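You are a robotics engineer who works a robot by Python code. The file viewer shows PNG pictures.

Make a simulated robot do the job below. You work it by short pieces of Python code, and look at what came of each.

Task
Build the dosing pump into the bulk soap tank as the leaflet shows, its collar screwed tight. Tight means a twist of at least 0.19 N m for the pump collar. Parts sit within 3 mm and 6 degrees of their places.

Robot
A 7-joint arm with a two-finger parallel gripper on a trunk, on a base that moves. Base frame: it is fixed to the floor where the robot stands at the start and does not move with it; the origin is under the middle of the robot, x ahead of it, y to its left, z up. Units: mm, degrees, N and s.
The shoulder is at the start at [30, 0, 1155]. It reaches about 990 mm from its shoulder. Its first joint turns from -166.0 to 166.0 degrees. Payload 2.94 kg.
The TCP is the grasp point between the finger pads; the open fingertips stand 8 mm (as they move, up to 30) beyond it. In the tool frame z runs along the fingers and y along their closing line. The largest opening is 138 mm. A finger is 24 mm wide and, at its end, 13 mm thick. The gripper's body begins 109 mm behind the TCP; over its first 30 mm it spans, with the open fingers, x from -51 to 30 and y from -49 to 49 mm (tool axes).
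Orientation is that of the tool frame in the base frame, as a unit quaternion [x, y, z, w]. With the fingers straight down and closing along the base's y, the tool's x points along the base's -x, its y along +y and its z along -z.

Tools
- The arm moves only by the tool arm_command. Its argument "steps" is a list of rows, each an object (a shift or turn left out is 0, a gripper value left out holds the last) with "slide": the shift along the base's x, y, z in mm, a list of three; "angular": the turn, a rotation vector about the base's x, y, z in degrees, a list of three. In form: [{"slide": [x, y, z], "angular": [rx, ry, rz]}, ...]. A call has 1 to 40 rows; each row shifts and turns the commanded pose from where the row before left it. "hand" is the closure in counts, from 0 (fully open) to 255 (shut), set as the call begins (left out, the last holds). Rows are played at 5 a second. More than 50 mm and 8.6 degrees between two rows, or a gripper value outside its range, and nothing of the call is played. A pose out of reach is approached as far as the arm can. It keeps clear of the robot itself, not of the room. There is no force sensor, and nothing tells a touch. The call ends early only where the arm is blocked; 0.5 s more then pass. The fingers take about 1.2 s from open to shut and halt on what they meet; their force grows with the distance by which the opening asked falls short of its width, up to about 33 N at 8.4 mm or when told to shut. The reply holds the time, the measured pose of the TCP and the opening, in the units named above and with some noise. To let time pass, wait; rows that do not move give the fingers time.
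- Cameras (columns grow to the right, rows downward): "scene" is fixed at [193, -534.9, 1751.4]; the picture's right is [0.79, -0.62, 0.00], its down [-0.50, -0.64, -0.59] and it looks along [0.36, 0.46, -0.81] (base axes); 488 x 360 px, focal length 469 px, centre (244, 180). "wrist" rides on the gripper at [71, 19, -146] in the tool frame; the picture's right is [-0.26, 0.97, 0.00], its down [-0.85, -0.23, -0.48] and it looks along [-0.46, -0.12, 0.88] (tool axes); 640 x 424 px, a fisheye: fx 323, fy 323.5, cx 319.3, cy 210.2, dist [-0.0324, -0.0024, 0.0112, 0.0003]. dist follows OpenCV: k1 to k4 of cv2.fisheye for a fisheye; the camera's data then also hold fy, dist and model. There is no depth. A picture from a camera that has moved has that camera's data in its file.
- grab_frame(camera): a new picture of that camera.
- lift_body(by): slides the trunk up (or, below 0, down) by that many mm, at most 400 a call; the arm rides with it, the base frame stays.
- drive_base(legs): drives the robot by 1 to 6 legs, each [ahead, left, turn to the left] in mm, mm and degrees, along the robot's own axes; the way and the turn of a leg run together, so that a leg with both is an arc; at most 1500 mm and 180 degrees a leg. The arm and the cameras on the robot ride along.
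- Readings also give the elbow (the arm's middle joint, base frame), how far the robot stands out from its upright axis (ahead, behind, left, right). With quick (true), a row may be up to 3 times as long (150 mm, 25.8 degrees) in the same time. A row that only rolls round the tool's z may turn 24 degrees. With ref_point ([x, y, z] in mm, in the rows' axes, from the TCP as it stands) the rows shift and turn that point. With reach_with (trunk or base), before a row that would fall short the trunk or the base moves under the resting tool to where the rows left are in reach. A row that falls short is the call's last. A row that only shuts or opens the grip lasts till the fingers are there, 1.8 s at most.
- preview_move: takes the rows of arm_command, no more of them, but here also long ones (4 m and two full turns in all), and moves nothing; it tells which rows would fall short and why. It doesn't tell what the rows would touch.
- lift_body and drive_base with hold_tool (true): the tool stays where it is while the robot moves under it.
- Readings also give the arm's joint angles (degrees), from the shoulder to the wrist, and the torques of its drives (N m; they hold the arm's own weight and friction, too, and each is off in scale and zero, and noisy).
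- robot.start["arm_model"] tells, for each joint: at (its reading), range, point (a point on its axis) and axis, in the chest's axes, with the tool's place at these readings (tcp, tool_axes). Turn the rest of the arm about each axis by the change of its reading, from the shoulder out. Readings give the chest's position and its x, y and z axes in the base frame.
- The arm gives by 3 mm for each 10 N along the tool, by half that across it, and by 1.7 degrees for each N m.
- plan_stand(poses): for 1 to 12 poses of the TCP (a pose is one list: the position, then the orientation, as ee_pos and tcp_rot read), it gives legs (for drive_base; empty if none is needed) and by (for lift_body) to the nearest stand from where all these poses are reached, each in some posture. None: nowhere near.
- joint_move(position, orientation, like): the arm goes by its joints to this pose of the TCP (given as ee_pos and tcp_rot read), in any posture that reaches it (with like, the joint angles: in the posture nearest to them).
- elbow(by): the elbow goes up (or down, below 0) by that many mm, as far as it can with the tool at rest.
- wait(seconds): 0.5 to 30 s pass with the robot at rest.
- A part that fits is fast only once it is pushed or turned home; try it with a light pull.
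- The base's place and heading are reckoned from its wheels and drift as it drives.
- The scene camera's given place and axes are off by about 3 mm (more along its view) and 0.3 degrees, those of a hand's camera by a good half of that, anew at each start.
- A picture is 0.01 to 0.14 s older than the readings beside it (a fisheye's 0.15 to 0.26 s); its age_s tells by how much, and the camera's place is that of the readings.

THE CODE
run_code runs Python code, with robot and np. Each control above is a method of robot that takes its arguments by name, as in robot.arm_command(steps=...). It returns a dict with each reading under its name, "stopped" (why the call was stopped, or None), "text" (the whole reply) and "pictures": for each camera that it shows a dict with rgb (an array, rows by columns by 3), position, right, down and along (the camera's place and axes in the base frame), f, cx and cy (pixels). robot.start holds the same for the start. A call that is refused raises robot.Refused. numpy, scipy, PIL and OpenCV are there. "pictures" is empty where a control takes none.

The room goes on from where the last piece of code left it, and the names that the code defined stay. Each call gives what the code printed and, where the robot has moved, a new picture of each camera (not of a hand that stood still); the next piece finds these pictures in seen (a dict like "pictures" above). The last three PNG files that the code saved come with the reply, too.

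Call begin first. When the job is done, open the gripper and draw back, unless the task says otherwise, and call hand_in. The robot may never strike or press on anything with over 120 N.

Request:
begin()

```text
The code runs in /workdir/runs/start0.
clock: 0.0
ee_pos: [342.1, 265.7, 1137.1]
tcp_rot: [0.0, 1.0, 0.0, 0.0]
opening: 138.1
joint angles: [-38.1, 6.1, 2.4, 106.1, -0.3, 67.9, 40.6]
joint torques: [-0.28, -11.77, -0.04, -7.12, -0.09, -0.05, -0.09]
elbow: [85.2, 44.0, 1508.9]
trunk travel left (down, up): [-375.0, 79.0]
robot x, y, heading: [2.2, -0.2, 0.2]
stands out: [393.0, 283.0, 358.0, 283.0]
chest position: [0.8, 1.0, 1153.4]
chest axes: [[1.0, 0.0, 0.0], [0.0, 1.0, 0.0], [0.0, 0.0, 1.0]]
at 0 s; pictures: scene, wrist
```

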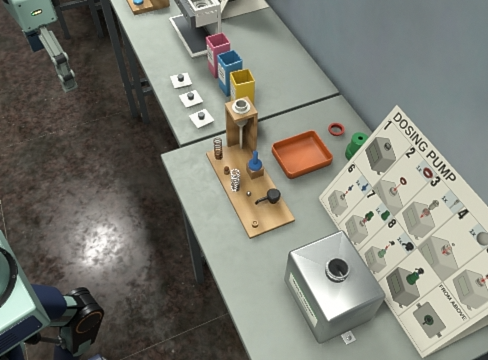

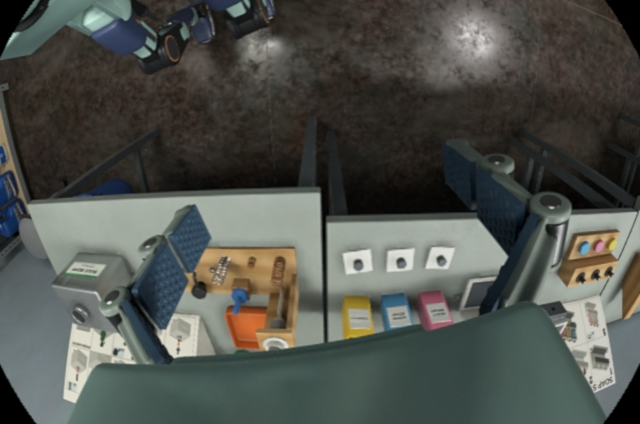

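```python
from PIL import Image
import cv2
print(robot.start.keys())
for k,v in robot.start.items():
    if k not in ('pictures','text'): print(k,v)
for c,p in robot.start['pictures'].items():
    print(c,{k:v for k,v in p.items() if k!='rgb'})
im=robot.start['pictures']['scene']['rgb']
Image.fromarray(im).resize((488*3,360*3),Image.LANCZOS).save('s.png')
```

```text
dict_keys(['stopped', 'text', 'clock', 'ee_pos', 'tcp_rot', 'opening', 'joint angles', 'joint torques', 'elbow', 'trunk travel left (down, up)', 'robot x, y, heading', 'stands out', 'chest position', 'chest axes', 'pictures', 'arm_model'])
stopped None
clock 0.0
ee_pos [342.1, 265.7, 1137.1]
tcp_rot [0.0, 1.0, 0.0, 0.0]
opening 138.1
joint angles [-38.1, 6.1, 2.4, 106.1, -0.3, 67.9, 40.6]
joint torques [-0.28, -11.77, -0.04, -7.12, -0.09, -0.05, -0.09]
elbow [85.2, 44.0, 1508.9]
trunk travel left (down, up) [-375.0, 79.0]
robot x, y, heading [2.2, -0.2, 0.2]
stands out [393.0, 283.0, 358.0, 283.0]
chest position [0.8, 1.0, 1153.4]
chest axes [[1.0, 0.0, 0.0], [0.0, 1.0, 0.0], [0.0, 0.0, 1.0]]
arm_model {'at': [-38.07, 6.06, 2.43, 106.08, -0.28, 67.86, 40.6], 'range': [[-164.0, 164.0], [-84.0, 118.0], [-147.0, 147.0], [2.0, 147.0], [-164.0, 164.0], [-115.0, 115.0], [-172.0, 172.0]], 'point': [[30.0, 0.0, -140.0], [30.0, 0.0, 0.0], [39.0, 7.0, 107.4], [85.8, 45.5, 354.4], [174.4, 121.3, 343.9], [341.9, 264.7, 254.2], [341.9, 264.7, 184.2]], 'axis': [[0.0, 0.0, -1.0], [-0.6166, 0.7873, 0.0], [0.0831, 0.0651, 0.9944], [-0.6493, 0.7605, 0.0045], [0.7034, 0.6027, -0.3767], [-0.6507, 0.7594, 0.0], [0.0001, 0.0001, -1.0]], 'slides': [False, False, False, False, False, False, False], 'tcp': [341.9, 264.8, -17.8], 'tool_axes': [[-1.0, 0.0001, -0.0001], [0.0001, 1.0, 0.0001], [0.0001, 0.0001, -1.0]]}
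scene {'position': array([ 193. , -534.9, 1751.4]), 'right': array([ 0.7873, -0.6166,  0.    ]), 'down': array([-0.4992, -0.6374, -0.587 ]), 'along': array([ 0.3619,  0.4622, -0.8096]), 'f': 469.4, 'cx': 244.0, 'cy': 180.0, 'age_s': 0.09}
wrist {'position': array([ 270.7,  283.4, 1282. ]), 'right': array([ 0.2624,  0.965 , -0.0011]), 'down': array([ 0.8485, -0.2301,  0.4765]), 'along': array([ 0.4595, -0.1259, -0.8792]), 'f': 323.0, 'cx': 319.3, 'cy': 210.2, 'fy': 323.5, 'dist': array([-0.0324, -0.0024,  0.0112,  0.0003]), 'model': 'fisheye', 'age_s': 0.183}
at 0 s; pictures: s.png
```

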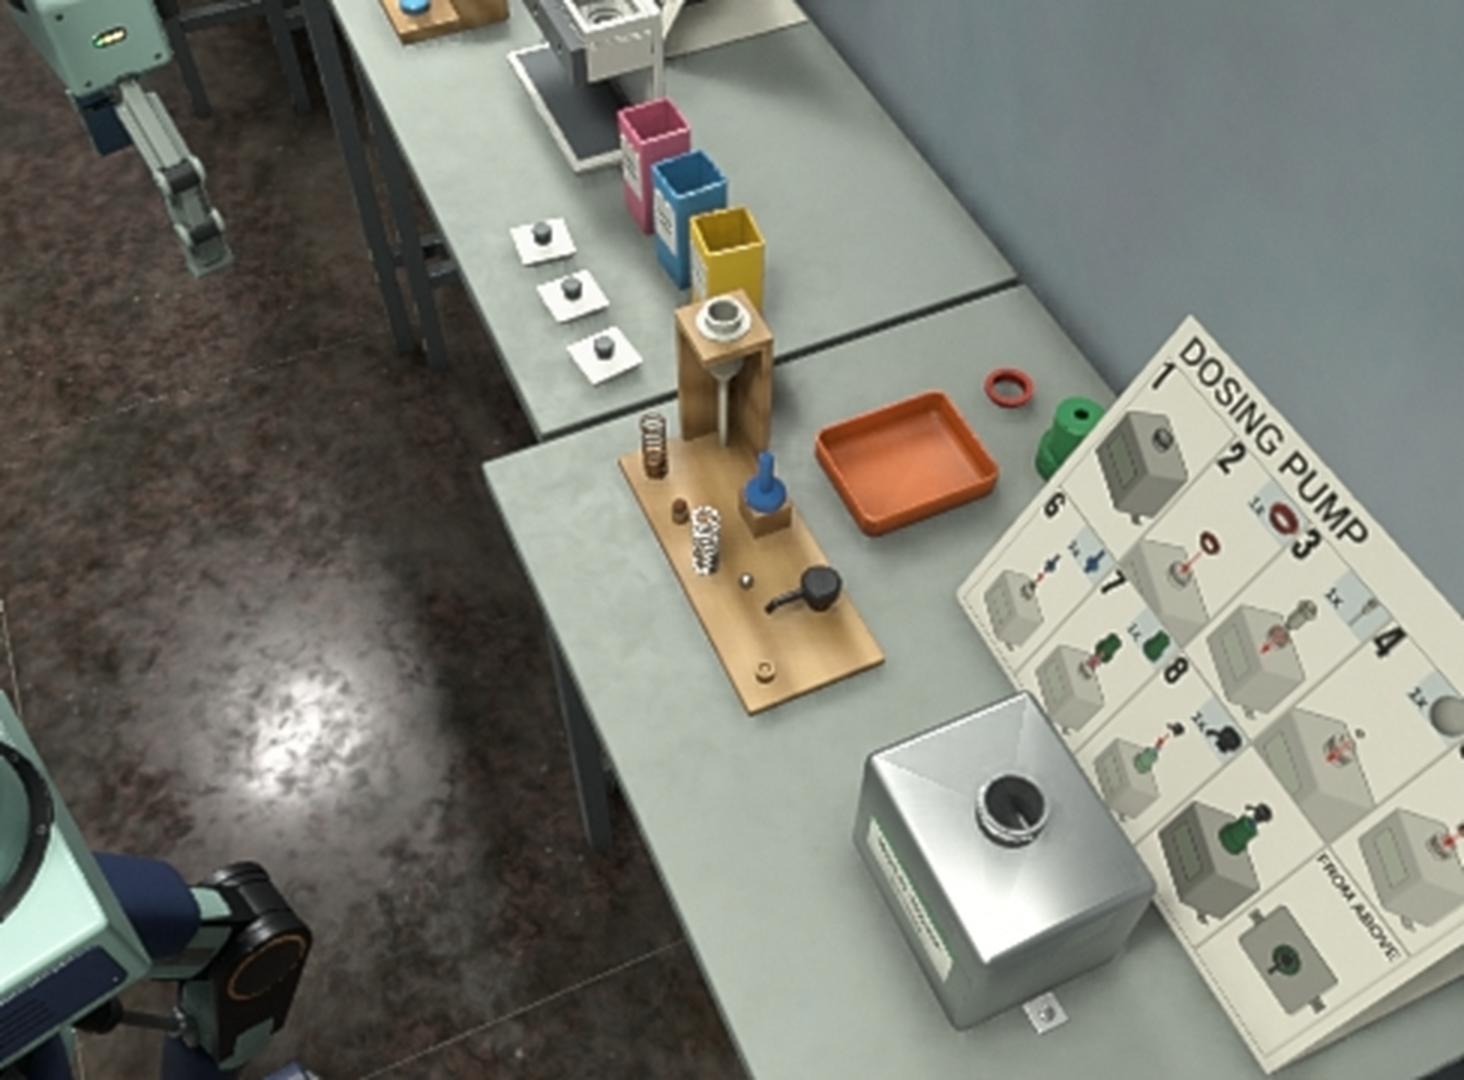

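```python
from scipy.spatial.transform import Rotation as R
import time
def ray(p,u,v):
    if p.get('model')=='fisheye':
        K=np.array([[p['f'],0,p['cx']],[0,p['fy'],p['cy']],[0,0,1]])
        xd=(u-p['cx'])/p['f']; yd=(v-p['cy'])/p['fy']; td=np.hypot(xd,yd)
        k=p['dist']; t=td
        for i in range(30):
            t=td/(1+k[0]*t**2+k[1]*t**4+k[2]*t**6+k[3]*t**8)
        s=np.sin(t)/max(td,1e-9)
        d=np.array([xd*s,yd*s,np.cos(t)])
    else:
        d=np.array([(u-p['cx'])/p['f'],(v-p['cy'])/p['f'],1.])
    w=d[0]*np.array(p['right'])+d[1]*np.array(p['down'])+d[2]*np.array(p['along'])
    return np.array(p['position'],float),w/np.linalg.norm(w)
def proj(p,P):
    P=np.asarray(P,float); Q=P-np.array(p['position'])
    x=Q@np.array(p['right']); y=Q@np.array(p['down']); z=Q@np.array(p['along'])
    if p.get('model')=='fisheye':
        r=np.hypot(x,y); t=np.arctan2(r,z); k=p['dist']
        td=t*(1+k[0]*t**2+k[1]*t**4+k[2]*t**6+k[3]*t**8)
        s=td/np.maximum(r,1e-9)
        return np.stack([p['cx']+p['f']*x*s,p['cy']+p['fy']*y*s],-1)
    return np.stack([p['cx']+p['f']*x/z,p['cy']+p['f']*y/z],-1)
def tri(obs):
    A=np.zeros((3,3));b=np.zeros(3);rs=[]
    for p,u,v in obs:
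        o,d=ray(p,u,v);M=np.eye(3)-np.outer(d,d);A+=M;b+=M@o;rs.append((o,M))
    X=np.linalg.solve(A,b)
    return X.round(1),[round(float(np.linalg.norm(M@(X-o))),1) for o,M in rs]
def onz(p,u,v,z):
    o,d=ray(p,u,v);return (o+d*(z-o[2])/d[2]).round(1)
S0=robot.start['pictures']['scene'];W0=robot.start['pictures']['wrist']
print('table corner',tri([(S0,161,155),(W0,320,187)]))
print('board corner',tri([(S0,206.5,153.5),(W0,296,248)]))
print('neck',tri([(S0,338,268),(W0,81,316)]))
print('body',tri([(S0,241,105),(W0,275,346)]))
print('knob',tri([(S0,201,116),(W0,358,266)]))
print('head',tri([(S0,274,194),(W0,199,291)]))
Image.fromarray(W0['rgb']).rotate(180).resize((1600,1060),Image.LANCZOS).save('w.png')
```

```text
table corner (array([500.2, 224. , 772.1]), [6.2, 6.2])
board corner (array([600.3, 148. , 782. ]), [1.2, 1.2])
neck (array([ 573.4, -338.9,  928.3]), [0.7, 0.7])
body (array([677.4,  97.2, 951.1]), [3.5, 3.5])
knob (array([658.8, 254. , 800.4]), [0.6, 0.6])
head (array([640.1, -78.2, 812.5]), [3.6, 3.6])
at 0 s; pictures: w.png
```

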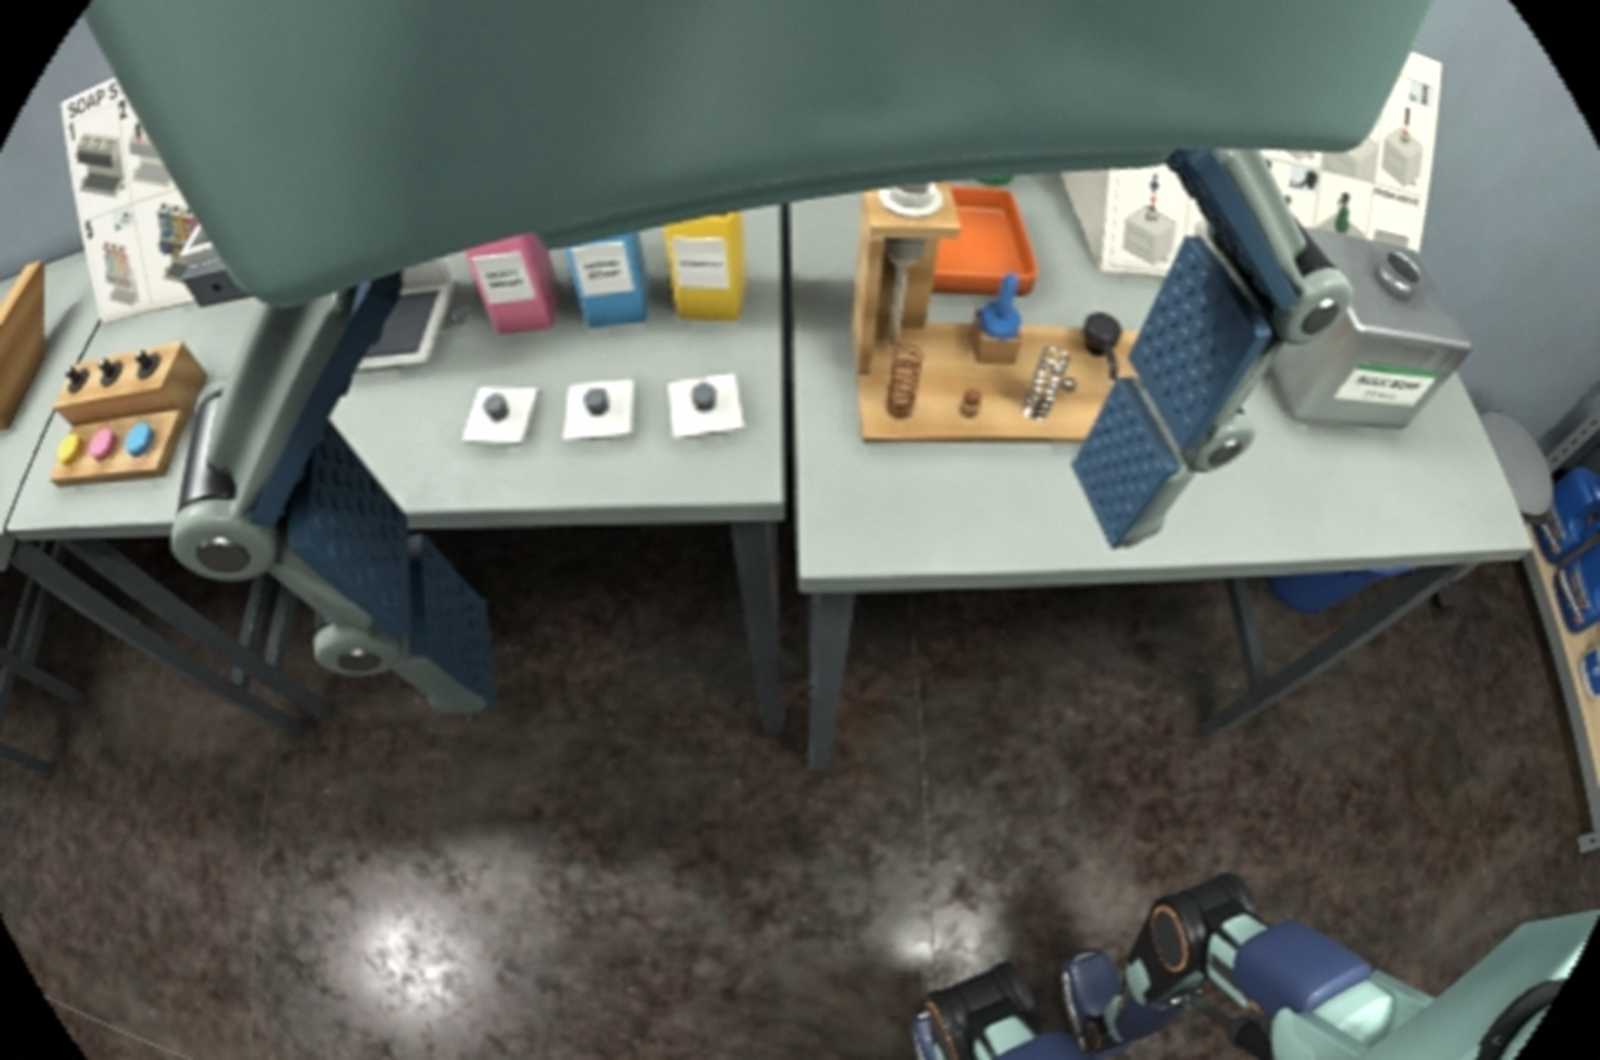

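```python
for n,(u,v) in dict(bl=(319,199),br=(423,357),ring=(336,129),tray=(302,154),collar=(355,153),tankfoot=(348,338),tankcorner=(320,341)).items():
    print(n,onz(S0,u,v,775))
print('top-left',[onz(S0,397,105,z) for z in (900,950,1000)])
CAMP=np.array([71,19,-146.])
class St: pass
st=St(); st.r=robot.start; st.p=np.array(robot.start['ee_pos']); st.R=R.from_quat(robot.start['tcp_rot'])
R0=R.from_quat([0,1,0,0])
def rows_to(p0,Ra,p1,Rb,mm=40,deg=8):
    dp=np.asarray(p1,float)-p0; rv=(Rb*Ra.inv()).as_rotvec(degrees=True)
    n=int(max(1,np.ceil(np.linalg.norm(dp)/mm),np.ceil(np.linalg.norm(rv)/deg)))
    return [{'slide':(dp/n).tolist(),'angular':(rv/n).tolist()} for i in range(n)]
def rep(r):
    st.r=r
    Rm=R.from_quat(r['tcp_rot'])
    print('t',r['clock'],'pos',r['ee_pos'],'err',(np.array(r['ee_pos'])-st.p).round(1),'rot err',(Rm*st.R.inv()).as_rotvec(degrees=True).round(2),'open',r['opening'],'stop',r['stopped'])
    return r
def go(p=None,Rb=None,mm=40,deg=8,hand=None,extra=0,quiet=False,**kw):
    p=st.p.copy() if p is None else np.asarray(p,float); Rb=st.R if Rb is None else Rb
    rows=rows_to(st.p,st.R,p,Rb,mm,deg)+[{'slide':[0,0,0]}]*extra
    a=dict(kw)
    if hand is not None: a['hand']=int(hand)
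    for i in range(0,len(rows),40):
        r=robot.arm_command(steps=rows[i:i+40],**a)
        if r['stopped']: break
    st.p=p;st.R=Rb;st.r=r
    if not quiet or r['stopped']: rep(r)
    if r['stopped']:
        print(r['text']); st.p=np.array(r['ee_pos']); st.R=R.from_quat(r['tcp_rot'])
    return r
def pv(p,Rb):
    r=robot.preview_move(steps=rows_to(st.p,st.R,p,Rb,100,20)); print(r['text'])
def ori(yaw=0,pitch=0,roll=0):
    # pitch>0: fingers lean forward (towards +x before yaw)
    return R.from_euler('z',yaw,degrees=True)*R.from_euler('y',-pitch,degrees=True)*R.from_euler('x',roll,degrees=True)*R0
print(ori(0,20).as_matrix().round(2))
pv([600,-300,1080],ori(0,20))
```

```text
bl [ 740.7 -139.   775. ]
br [ 641.8 -547.5  775. ]
ring [939.8   2.6 775. ]
tray [804.7  -5.5 775. ]
collar [918.9 -90.6 775. ]
tankfoot [ 550.  -427.3  775. ]
tankcorner [ 500.3 -396.1  775. ]
top-left [array([1023.5, -103.1,  900. ]), array([ 974.8, -128.4,  950. ]), array([ 926. , -153.8, 1000. ])]
[[-0.94  0.    0.34]
 [ 0.    1.    0.  ]
 [-0.34  0.   -0.94]]
every row is in reach
at 0 s; pictures: scene, wrist
```

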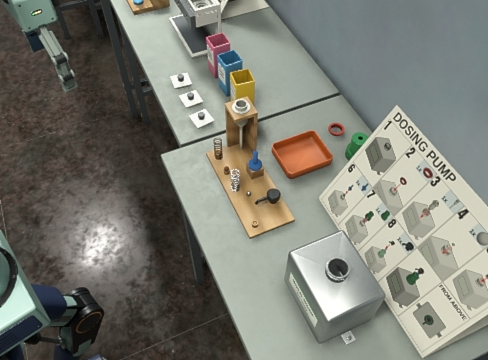

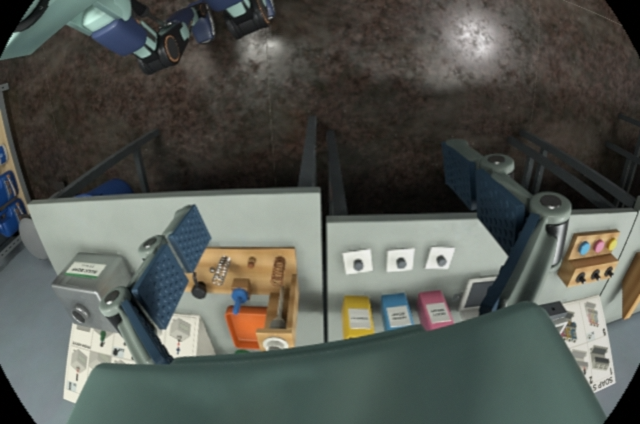

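```python
def campose(C,Rb): return np.asarray(C,float)-Rb.apply(CAMP)
def undist(p,center=None,f=600,size=(1400,1000),up=(0,0,1),interp=cv2.INTER_CUBIC):
    # virtual pinhole looking at world point 'center'
    o=np.array(p['position']); z=np.asarray(center,float)-o; z/=np.linalg.norm(z)
    x=np.cross(z,np.asarray(up,float)); x/=np.linalg.norm(x); y=np.cross(z,x)
    W,H=size; U,V=np.meshgrid(np.arange(W),np.arange(H))
    D=((U-W/2)/f)[...,None]*x+((V-H/2)/f)[...,None]*y+z
    uv=proj(p,o+D*100).astype(np.float32)
    img=cv2.remap(p['rgb'],uv[...,0],uv[...,1],interp)
    return dict(rgb=img,position=o,right=x,down=y,along=z,f=f,cx=W/2,cy=H/2)
def sv(img,name):
    if isinstance(img,dict): img=img['rgb']
    Image.fromarray(img).save(name)
def grab(c='wrist'):
    r=robot.grab_frame(camera=c); return r['pictures'][c]
go([450,0,1150],ori(-5,20))
Rb=ori(-10,40); p=campose([500,-300,1110],Rb); print(p)
go(p,Rb,extra=2)
L1=grab()
sv(undist(L1,[762,-360,908],f=900,size=(1500,1100)),'l1.png')
```

```text
t 2.1 pos [451.2, -3.2, 1151.2] err [ 1.2 -3.2  1.2] rot err [ 0.31  0.04 -0.07] open 138.1 stop None
[ 642.68479095 -344.45228401 1043.79543159]
t 4.9 pos [641.6, -347.4, 1042.6] err [-1.1 -2.9 -1.2] rot err [0.07 0.21 0.13] open 138.1 stop None
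at 5 s; pictures: scene, wrist, l1.png
```

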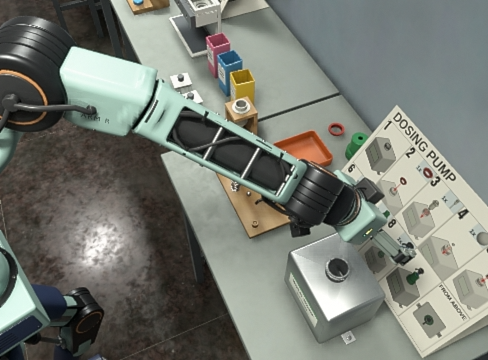

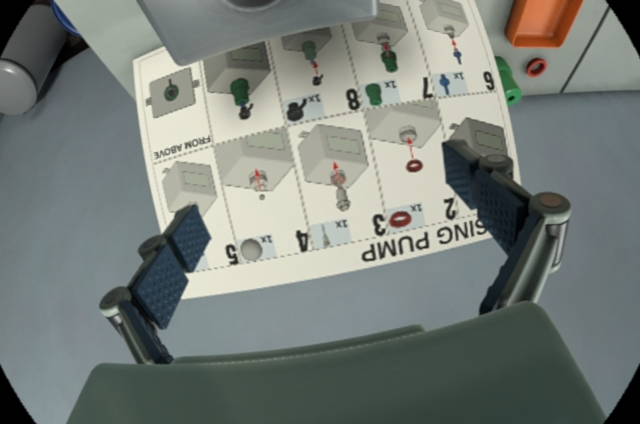

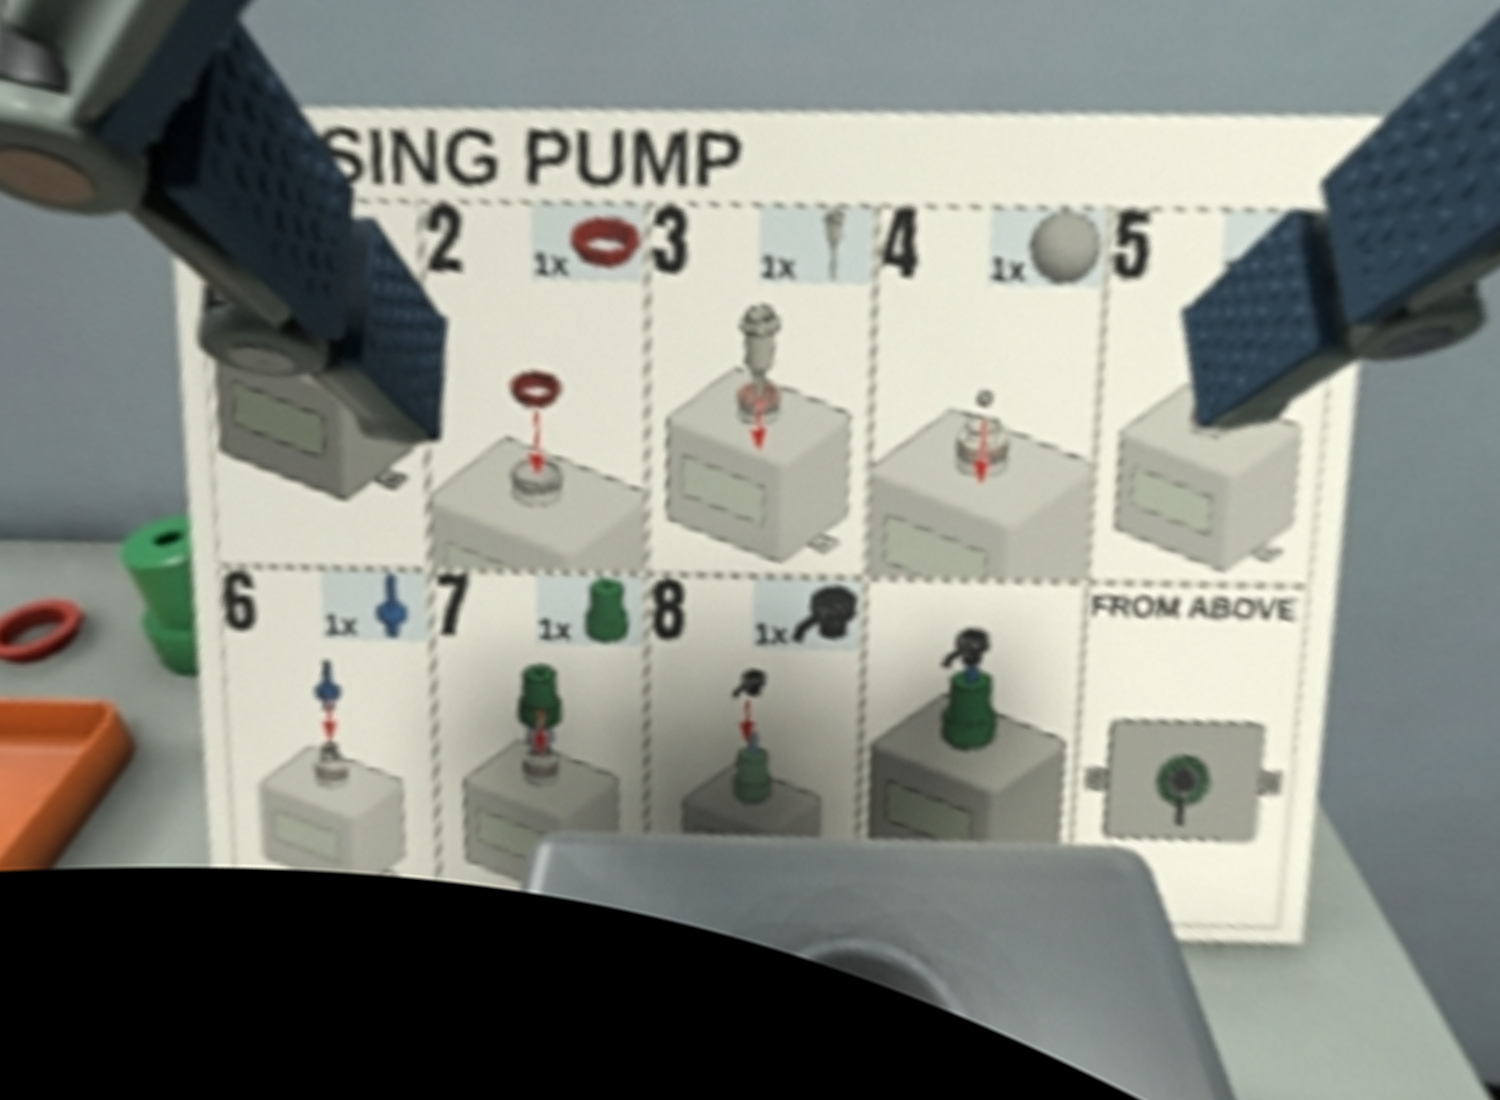

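```python
Rb=ori(-10,40); p=campose([550,-450,1110],Rb); print(p)
go(p,Rb,extra=2)
L2=grab()
sv(undist(L2,[765,-490,950],f=1500,size=(1500,1100)),'l2.png')
```

```text
[ 692.68479095 -494.45228401 1043.79543159]
t 6.6 pos [690.0, -495.7, 1043.7] err [-2.7 -1.2 -0.1] rot err [0.07 0.21 0.13] open 138.1 stop None
at 7 s; pictures: scene, wrist, l2.png
```

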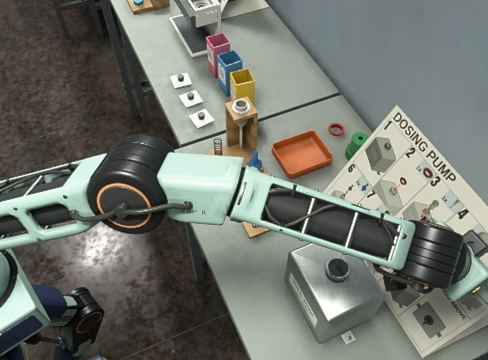

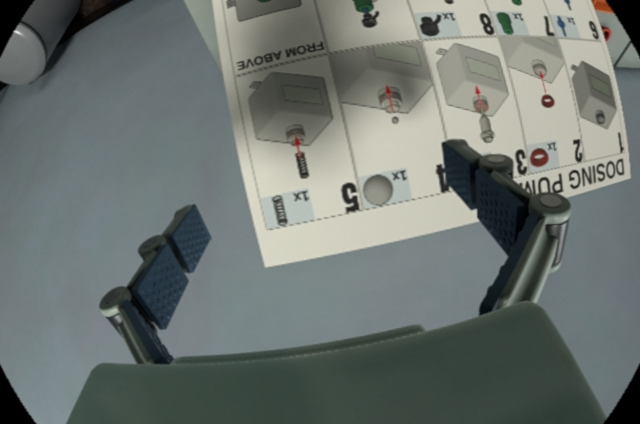

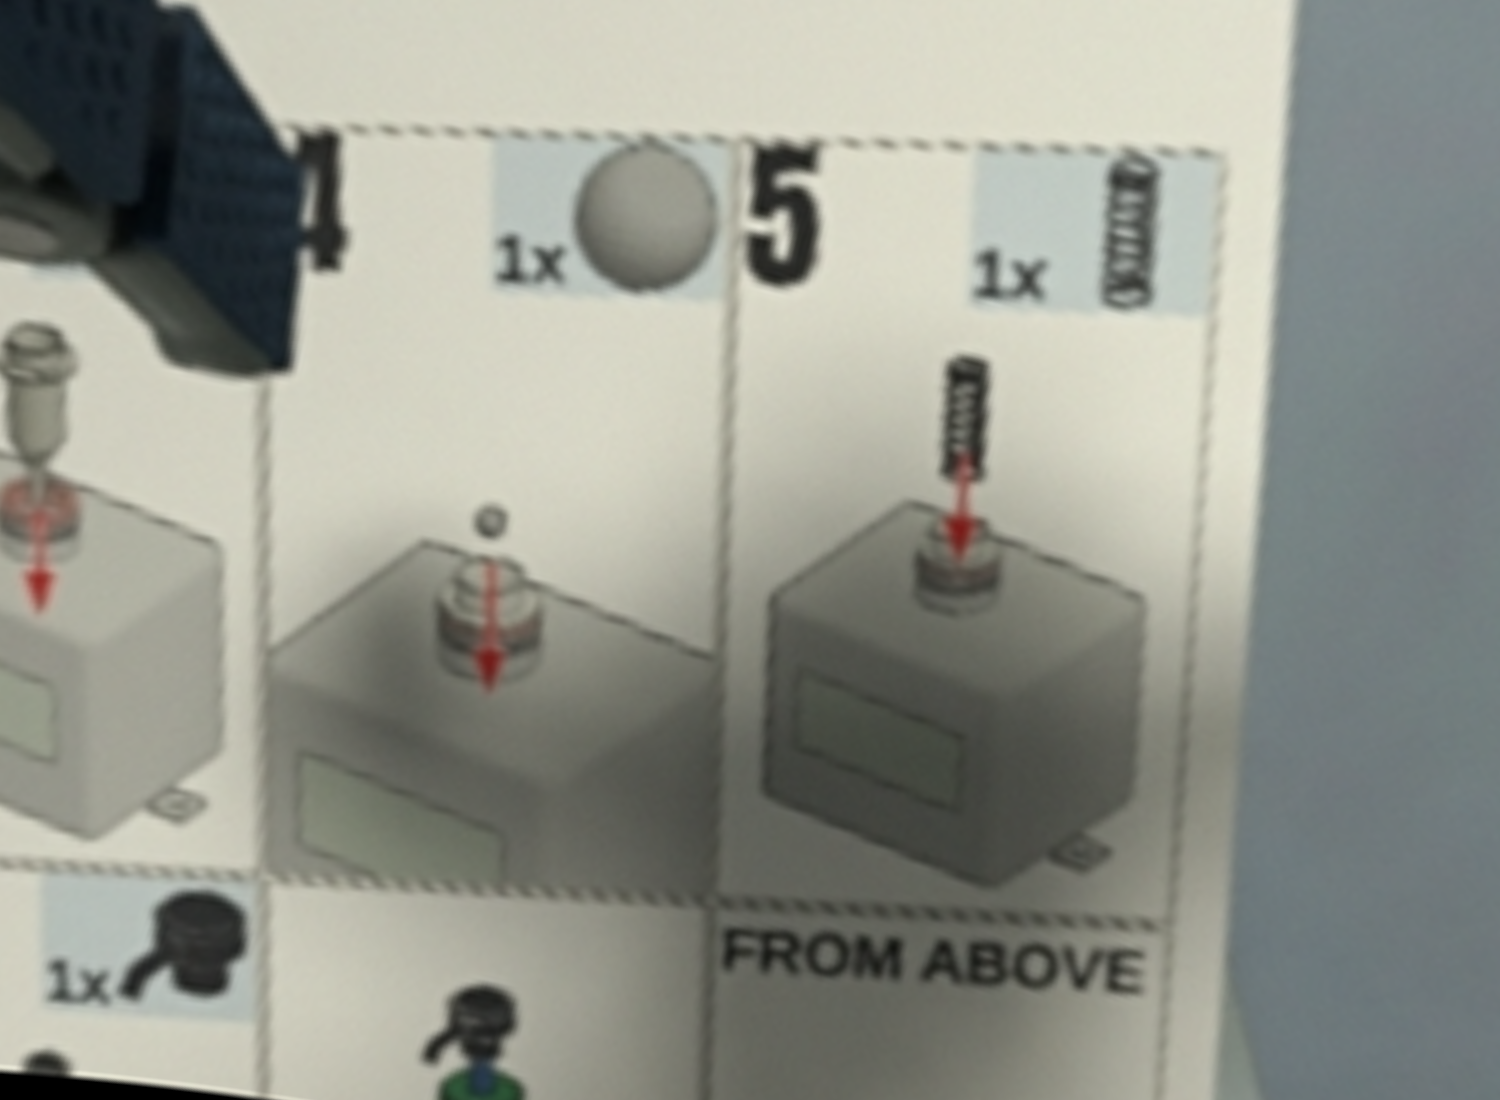

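```python
Rb=ori(-10,25); p=campose([560,-250,1120],Rb); print(p)
go([660,-400,1070],ori(-10,35))
go(p,Rb,extra=2)
L3=grab()
sv(undist(L3,[735,-290,860],f=1200,size=(1500,1000)),'l3.png')
Rb=ori(0,0); p=campose([520,-20,1160],Rb); print(p)
go(p,Rb,extra=2)
B1=grab()
sv(undist(B1,[660,0,800],f=1300,size=(1500,1100)),'b1.png')
```

```text
[ 680.83581918 -290.59972078 1017.68495968]
t 7.6 pos [660.4, -402.8, 1069.7] err [ 0.4 -2.8 -0.3] rot err [-0.18 -0.18 -0.16] open 138.1 stop None
t 8.9 pos [681.0, -291.9, 1017.3] err [ 0.2 -1.3 -0.4] rot err [ 0.26  0.03 -0.17] open 138.1 stop None
[ 591.  -39. 1014.]
t 10.9 pos [590.2, -39.6, 1013.2] err [-0.8 -0.6 -0.8] rot err [-0.23  0.    0.11] open 138.1 stop None
at 11 s; pictures: scene, wrist, l3.png, b1.png
```

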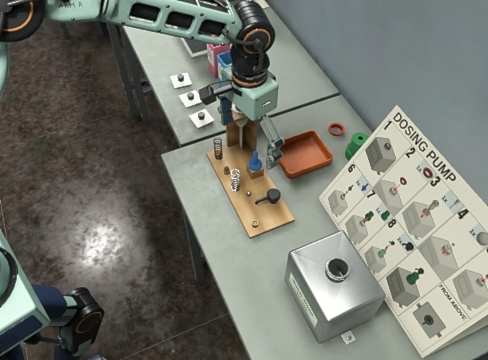

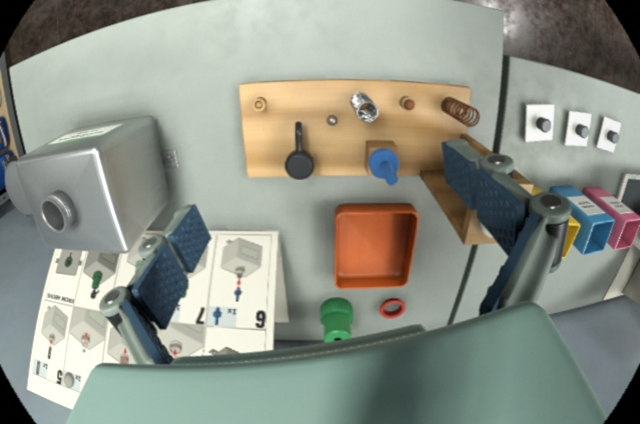

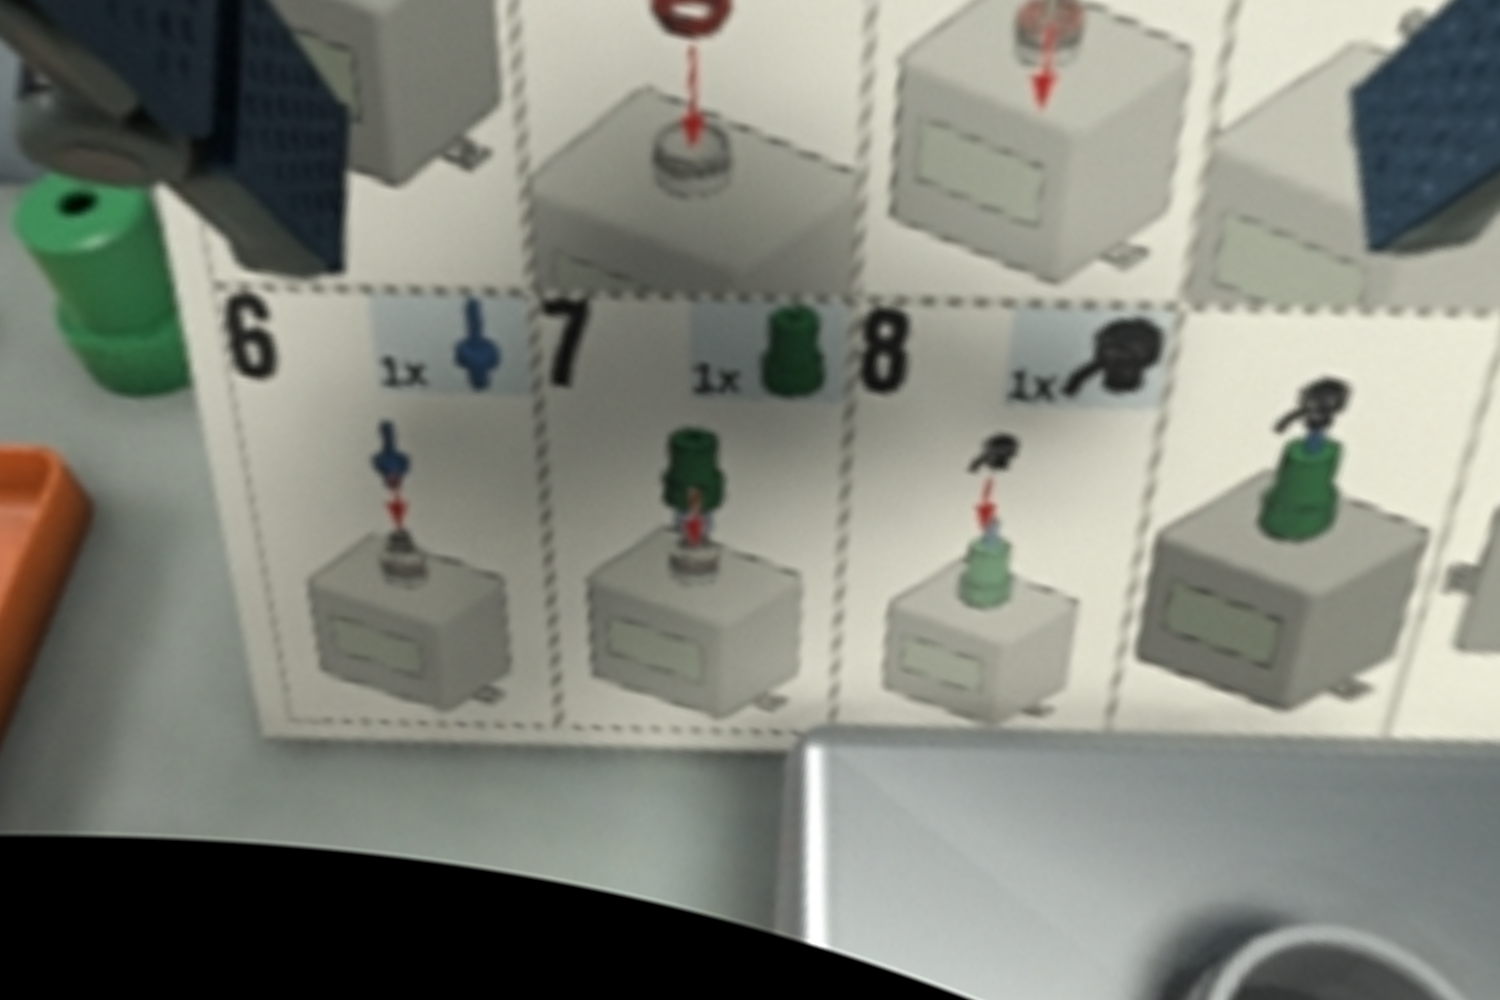

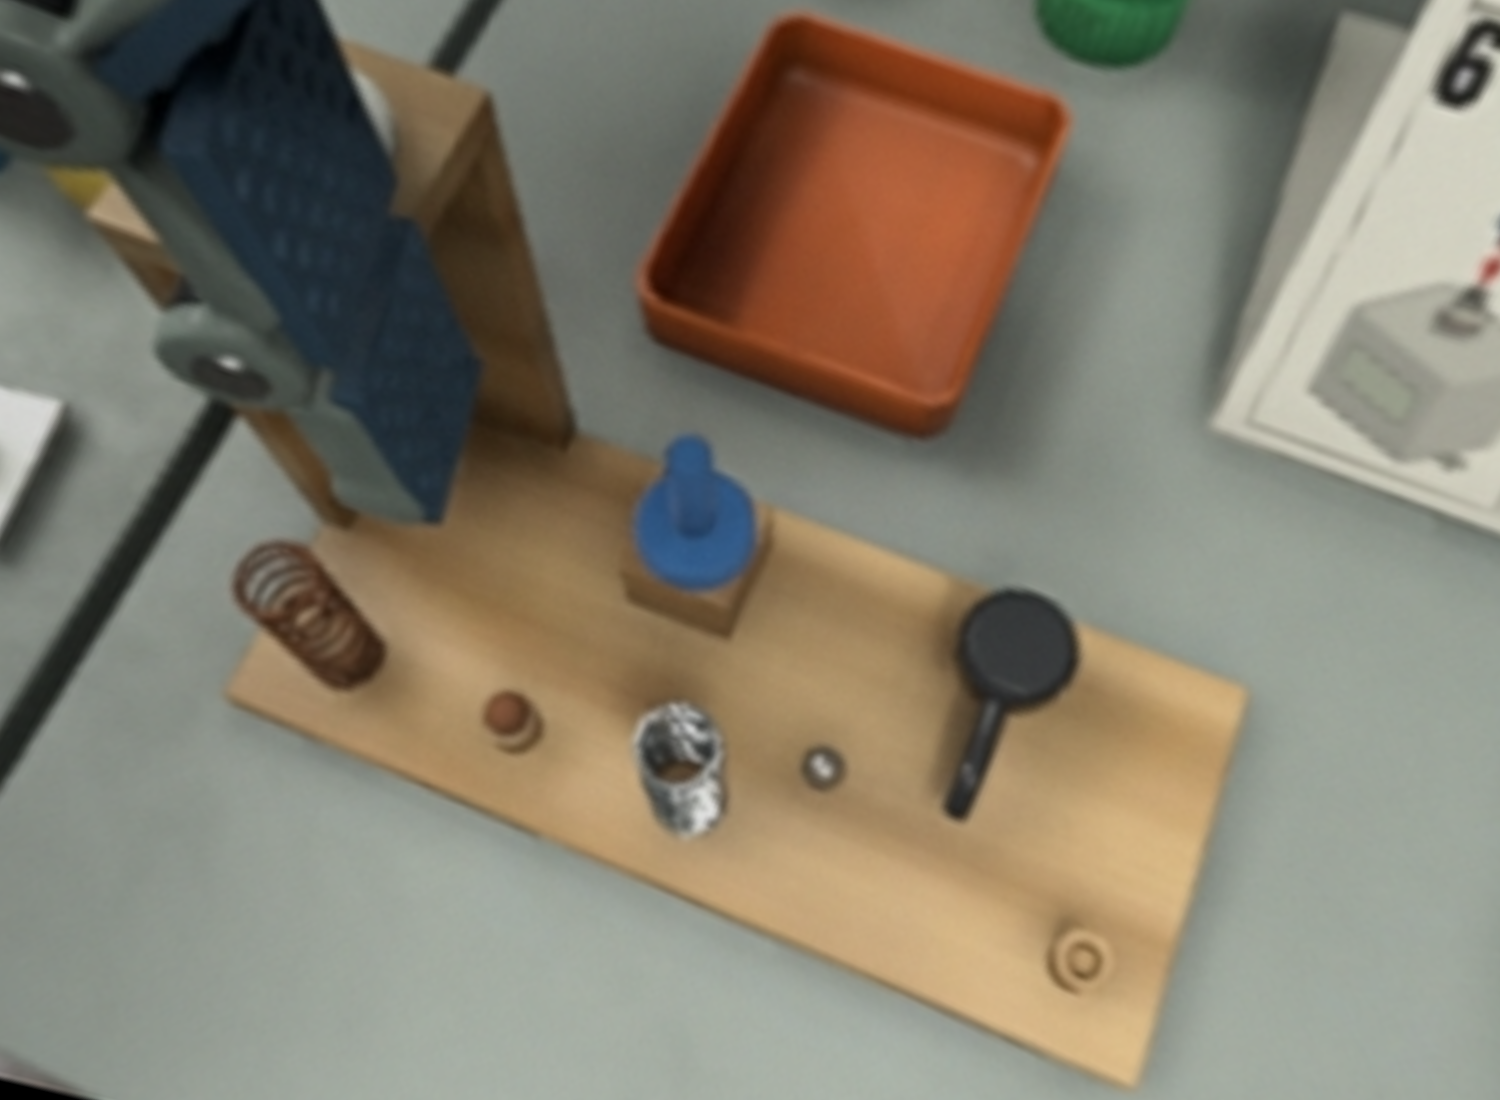

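```python
Rb=ori(0,25); p=campose([400,-30,990],Rb); print(p)
go([520,-40,1000],ori(0,12))
go(p,Rb,extra=2)
B2=grab()
sv(undist(B2,[640,20,850],f=1200,size=(1500,1100)),'b2.png')
print(st.r['joint angles'],st.r['elbow'],st.r['chest position'])
```

```text
[526.05011909 -49.         887.68495968]
t 11.9 pos [521.4, -42.5, 999.7] err [ 1.4 -2.5 -0.3] rot err [ 0.1  -0.17  0.13] open 138.1 stop None
t 13.4 pos [525.6, -51.3, 886.3] err [-0.5 -2.3 -1.4] rot err [-0.25  0.04  0.06] open 138.1 stop None
[18.6, 32.5, 12.7, 125.6, 53.9, -3.8, -63.9] [243.7, -63.0, 1440.2] [0.9, 0.8, 1153.5]
at 13 s; pictures: scene, wrist, b2.png
```

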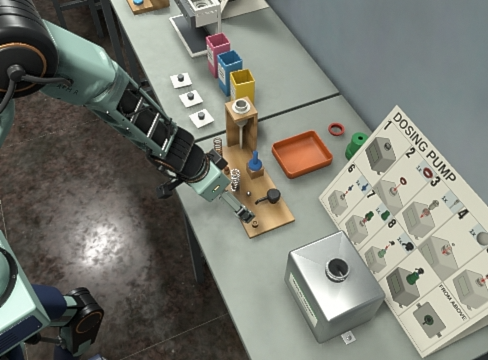

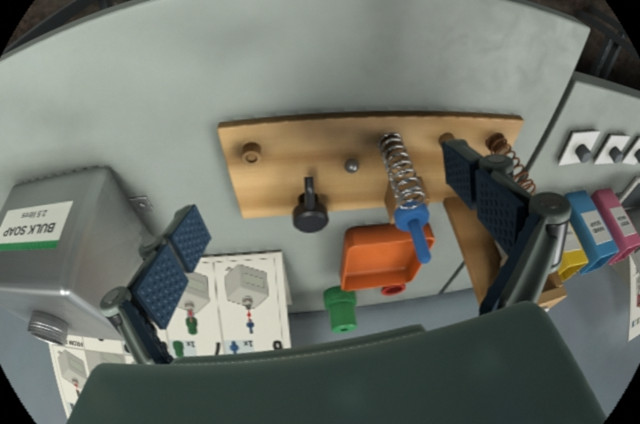

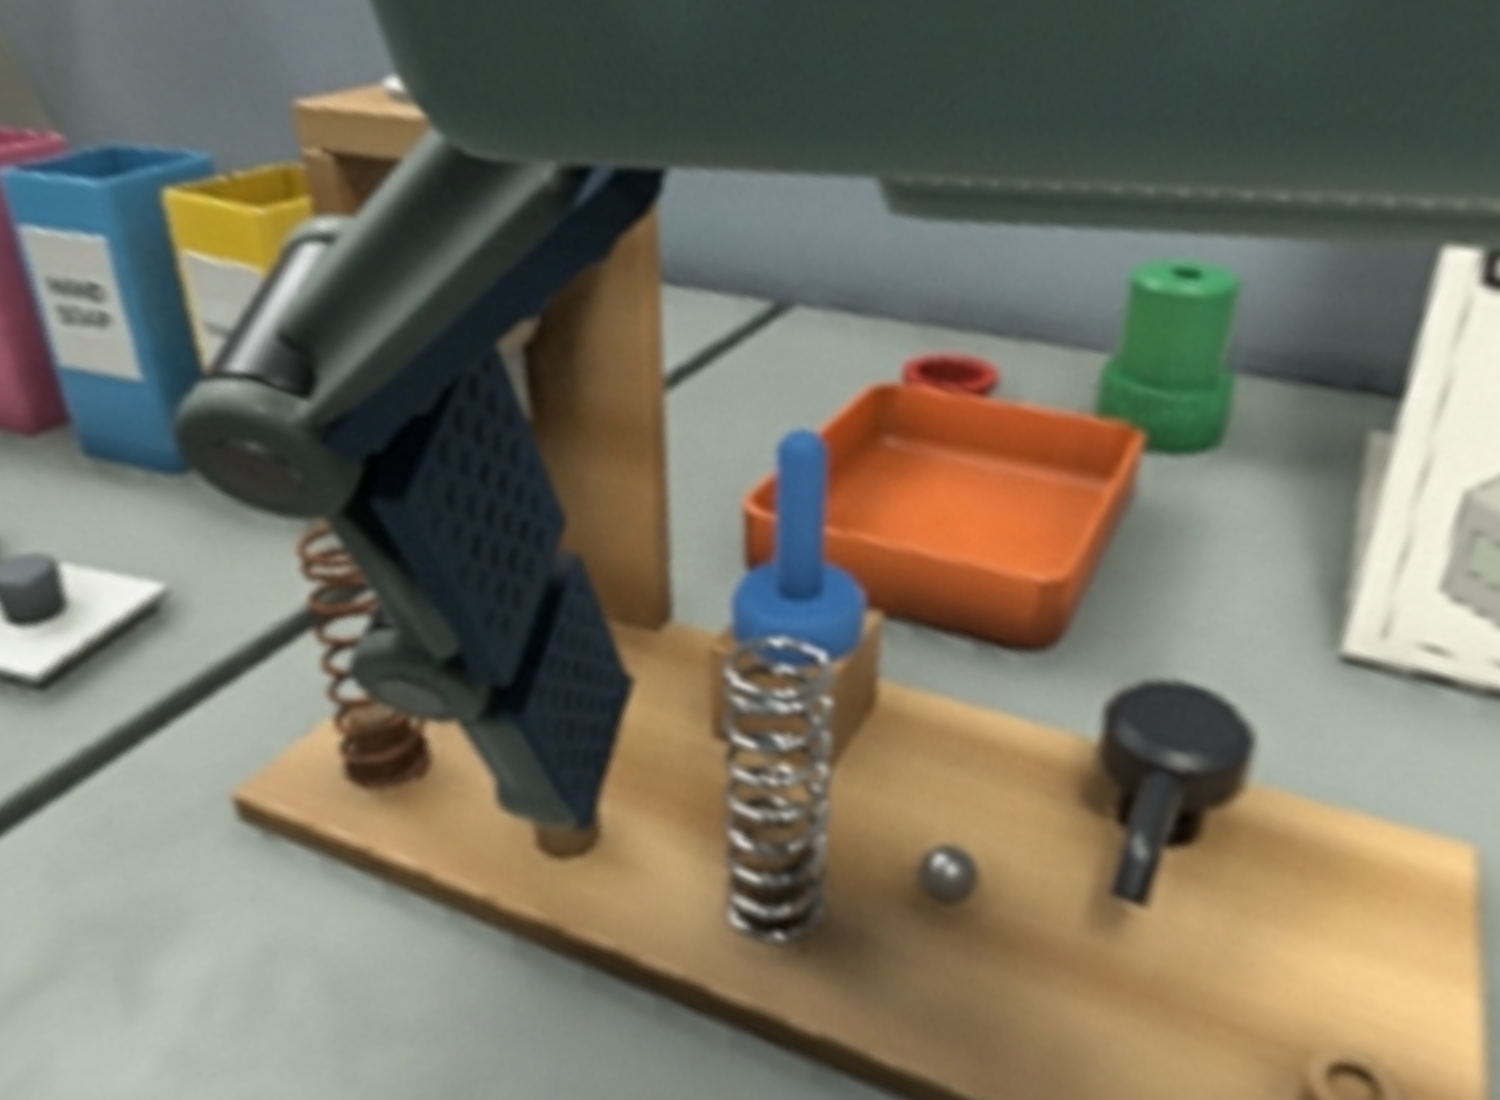

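```python
def pose(p,Rb): return list(map(float,p))+Rb.as_quat().tolist()
for pit in (0,10,20):
    r=robot.plan_stand(poses=[pose([940,3,785],ori(-13,pit)),pose([919,-90,830],ori(-13,pit)),pose([573,-339,1100],ori(-13,0)),pose([573,-339,940],ori(-13,0)),pose([677,97,1150],ori(-13,0))])
    print(pit,r['text'] if isinstance(r,dict) and 'text' in r else r)
print(st.r['stands out'])
for (u,v) in [(320,187),(30,202)]:
    print(onz(W0,u,v,775))
for (u,v) in [(503,12),(12,70),(250,5)]:
    print(onz(B1,u,v,775))
```

```text
0 legs: [[300.0, -75.0, 0.0], [0.0, 0.0, -15.0]]
by: 0.0
10 legs: [[300.0, -75.0, 0.0], [0.0, 0.0, -15.0]]
by: 0.0
20 legs: [[225.0, 0.0, 0.0]]
by: -100.0
[541.0, 283.0, 283.0, 283.0]
[492.2 223.9 775. ]
[ 319.6 -494.9  775. ]
[503.2 222.9 775. ]
[ 327.4 -508.   775. ]
[439.2 -84.7 775. ]
at 13 s; pictures: scene, wrist
```

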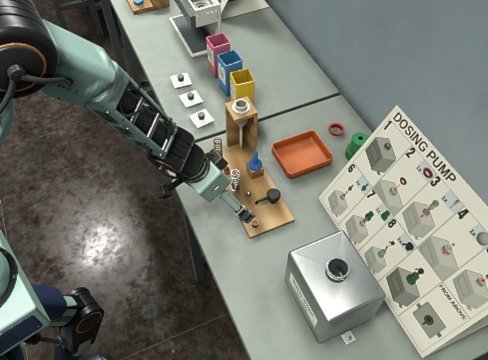

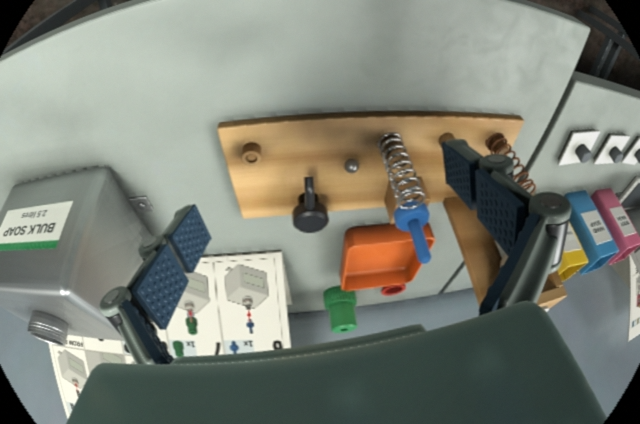

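```python
print('knee',tri([(S0,88,323),(W0,172,50)]))
go([480,-50,1000],ori(-5,0))
Rb=ori(-13.5,-25); 
pv([300,-150,1000],Rb)
go([300,-150,1000],Rb,extra=2)
K1=grab()
sv(undist(K1,[150,0,500],f=500,size=(1400,1000),up=(0,0,1)),'k1.png')
print(st.r['joint angles'],st.r['elbow'],st.r['chest position'],st.r['stands out'])
```

```text
knee (array([149. ,  -4. , 636.6]), [14.6, 14.6])
t 15.2 pos [480.2, -49.6, 999.7] err [ 0.2  0.4 -0.3] rot err [-0.12 -0.11 -0.16] open 138.1 stop None
every row is in reach
t 17.0 pos [298.6, -150.8, 999.6] err [-1.4 -0.8 -0.4] rot err [-0.07 -0.11 -0.01] open 138.1 stop None
[-16.7, 28.8, -50.4, 117.3, 13.9, 68.4, -29.1] [224.4, 31.3, 1460.9] [-0.8, -1.0, 1155.8] [469.0, 283.0, 283.0, 283.0]
at 17 s; pictures: scene, wrist, k1.png
```

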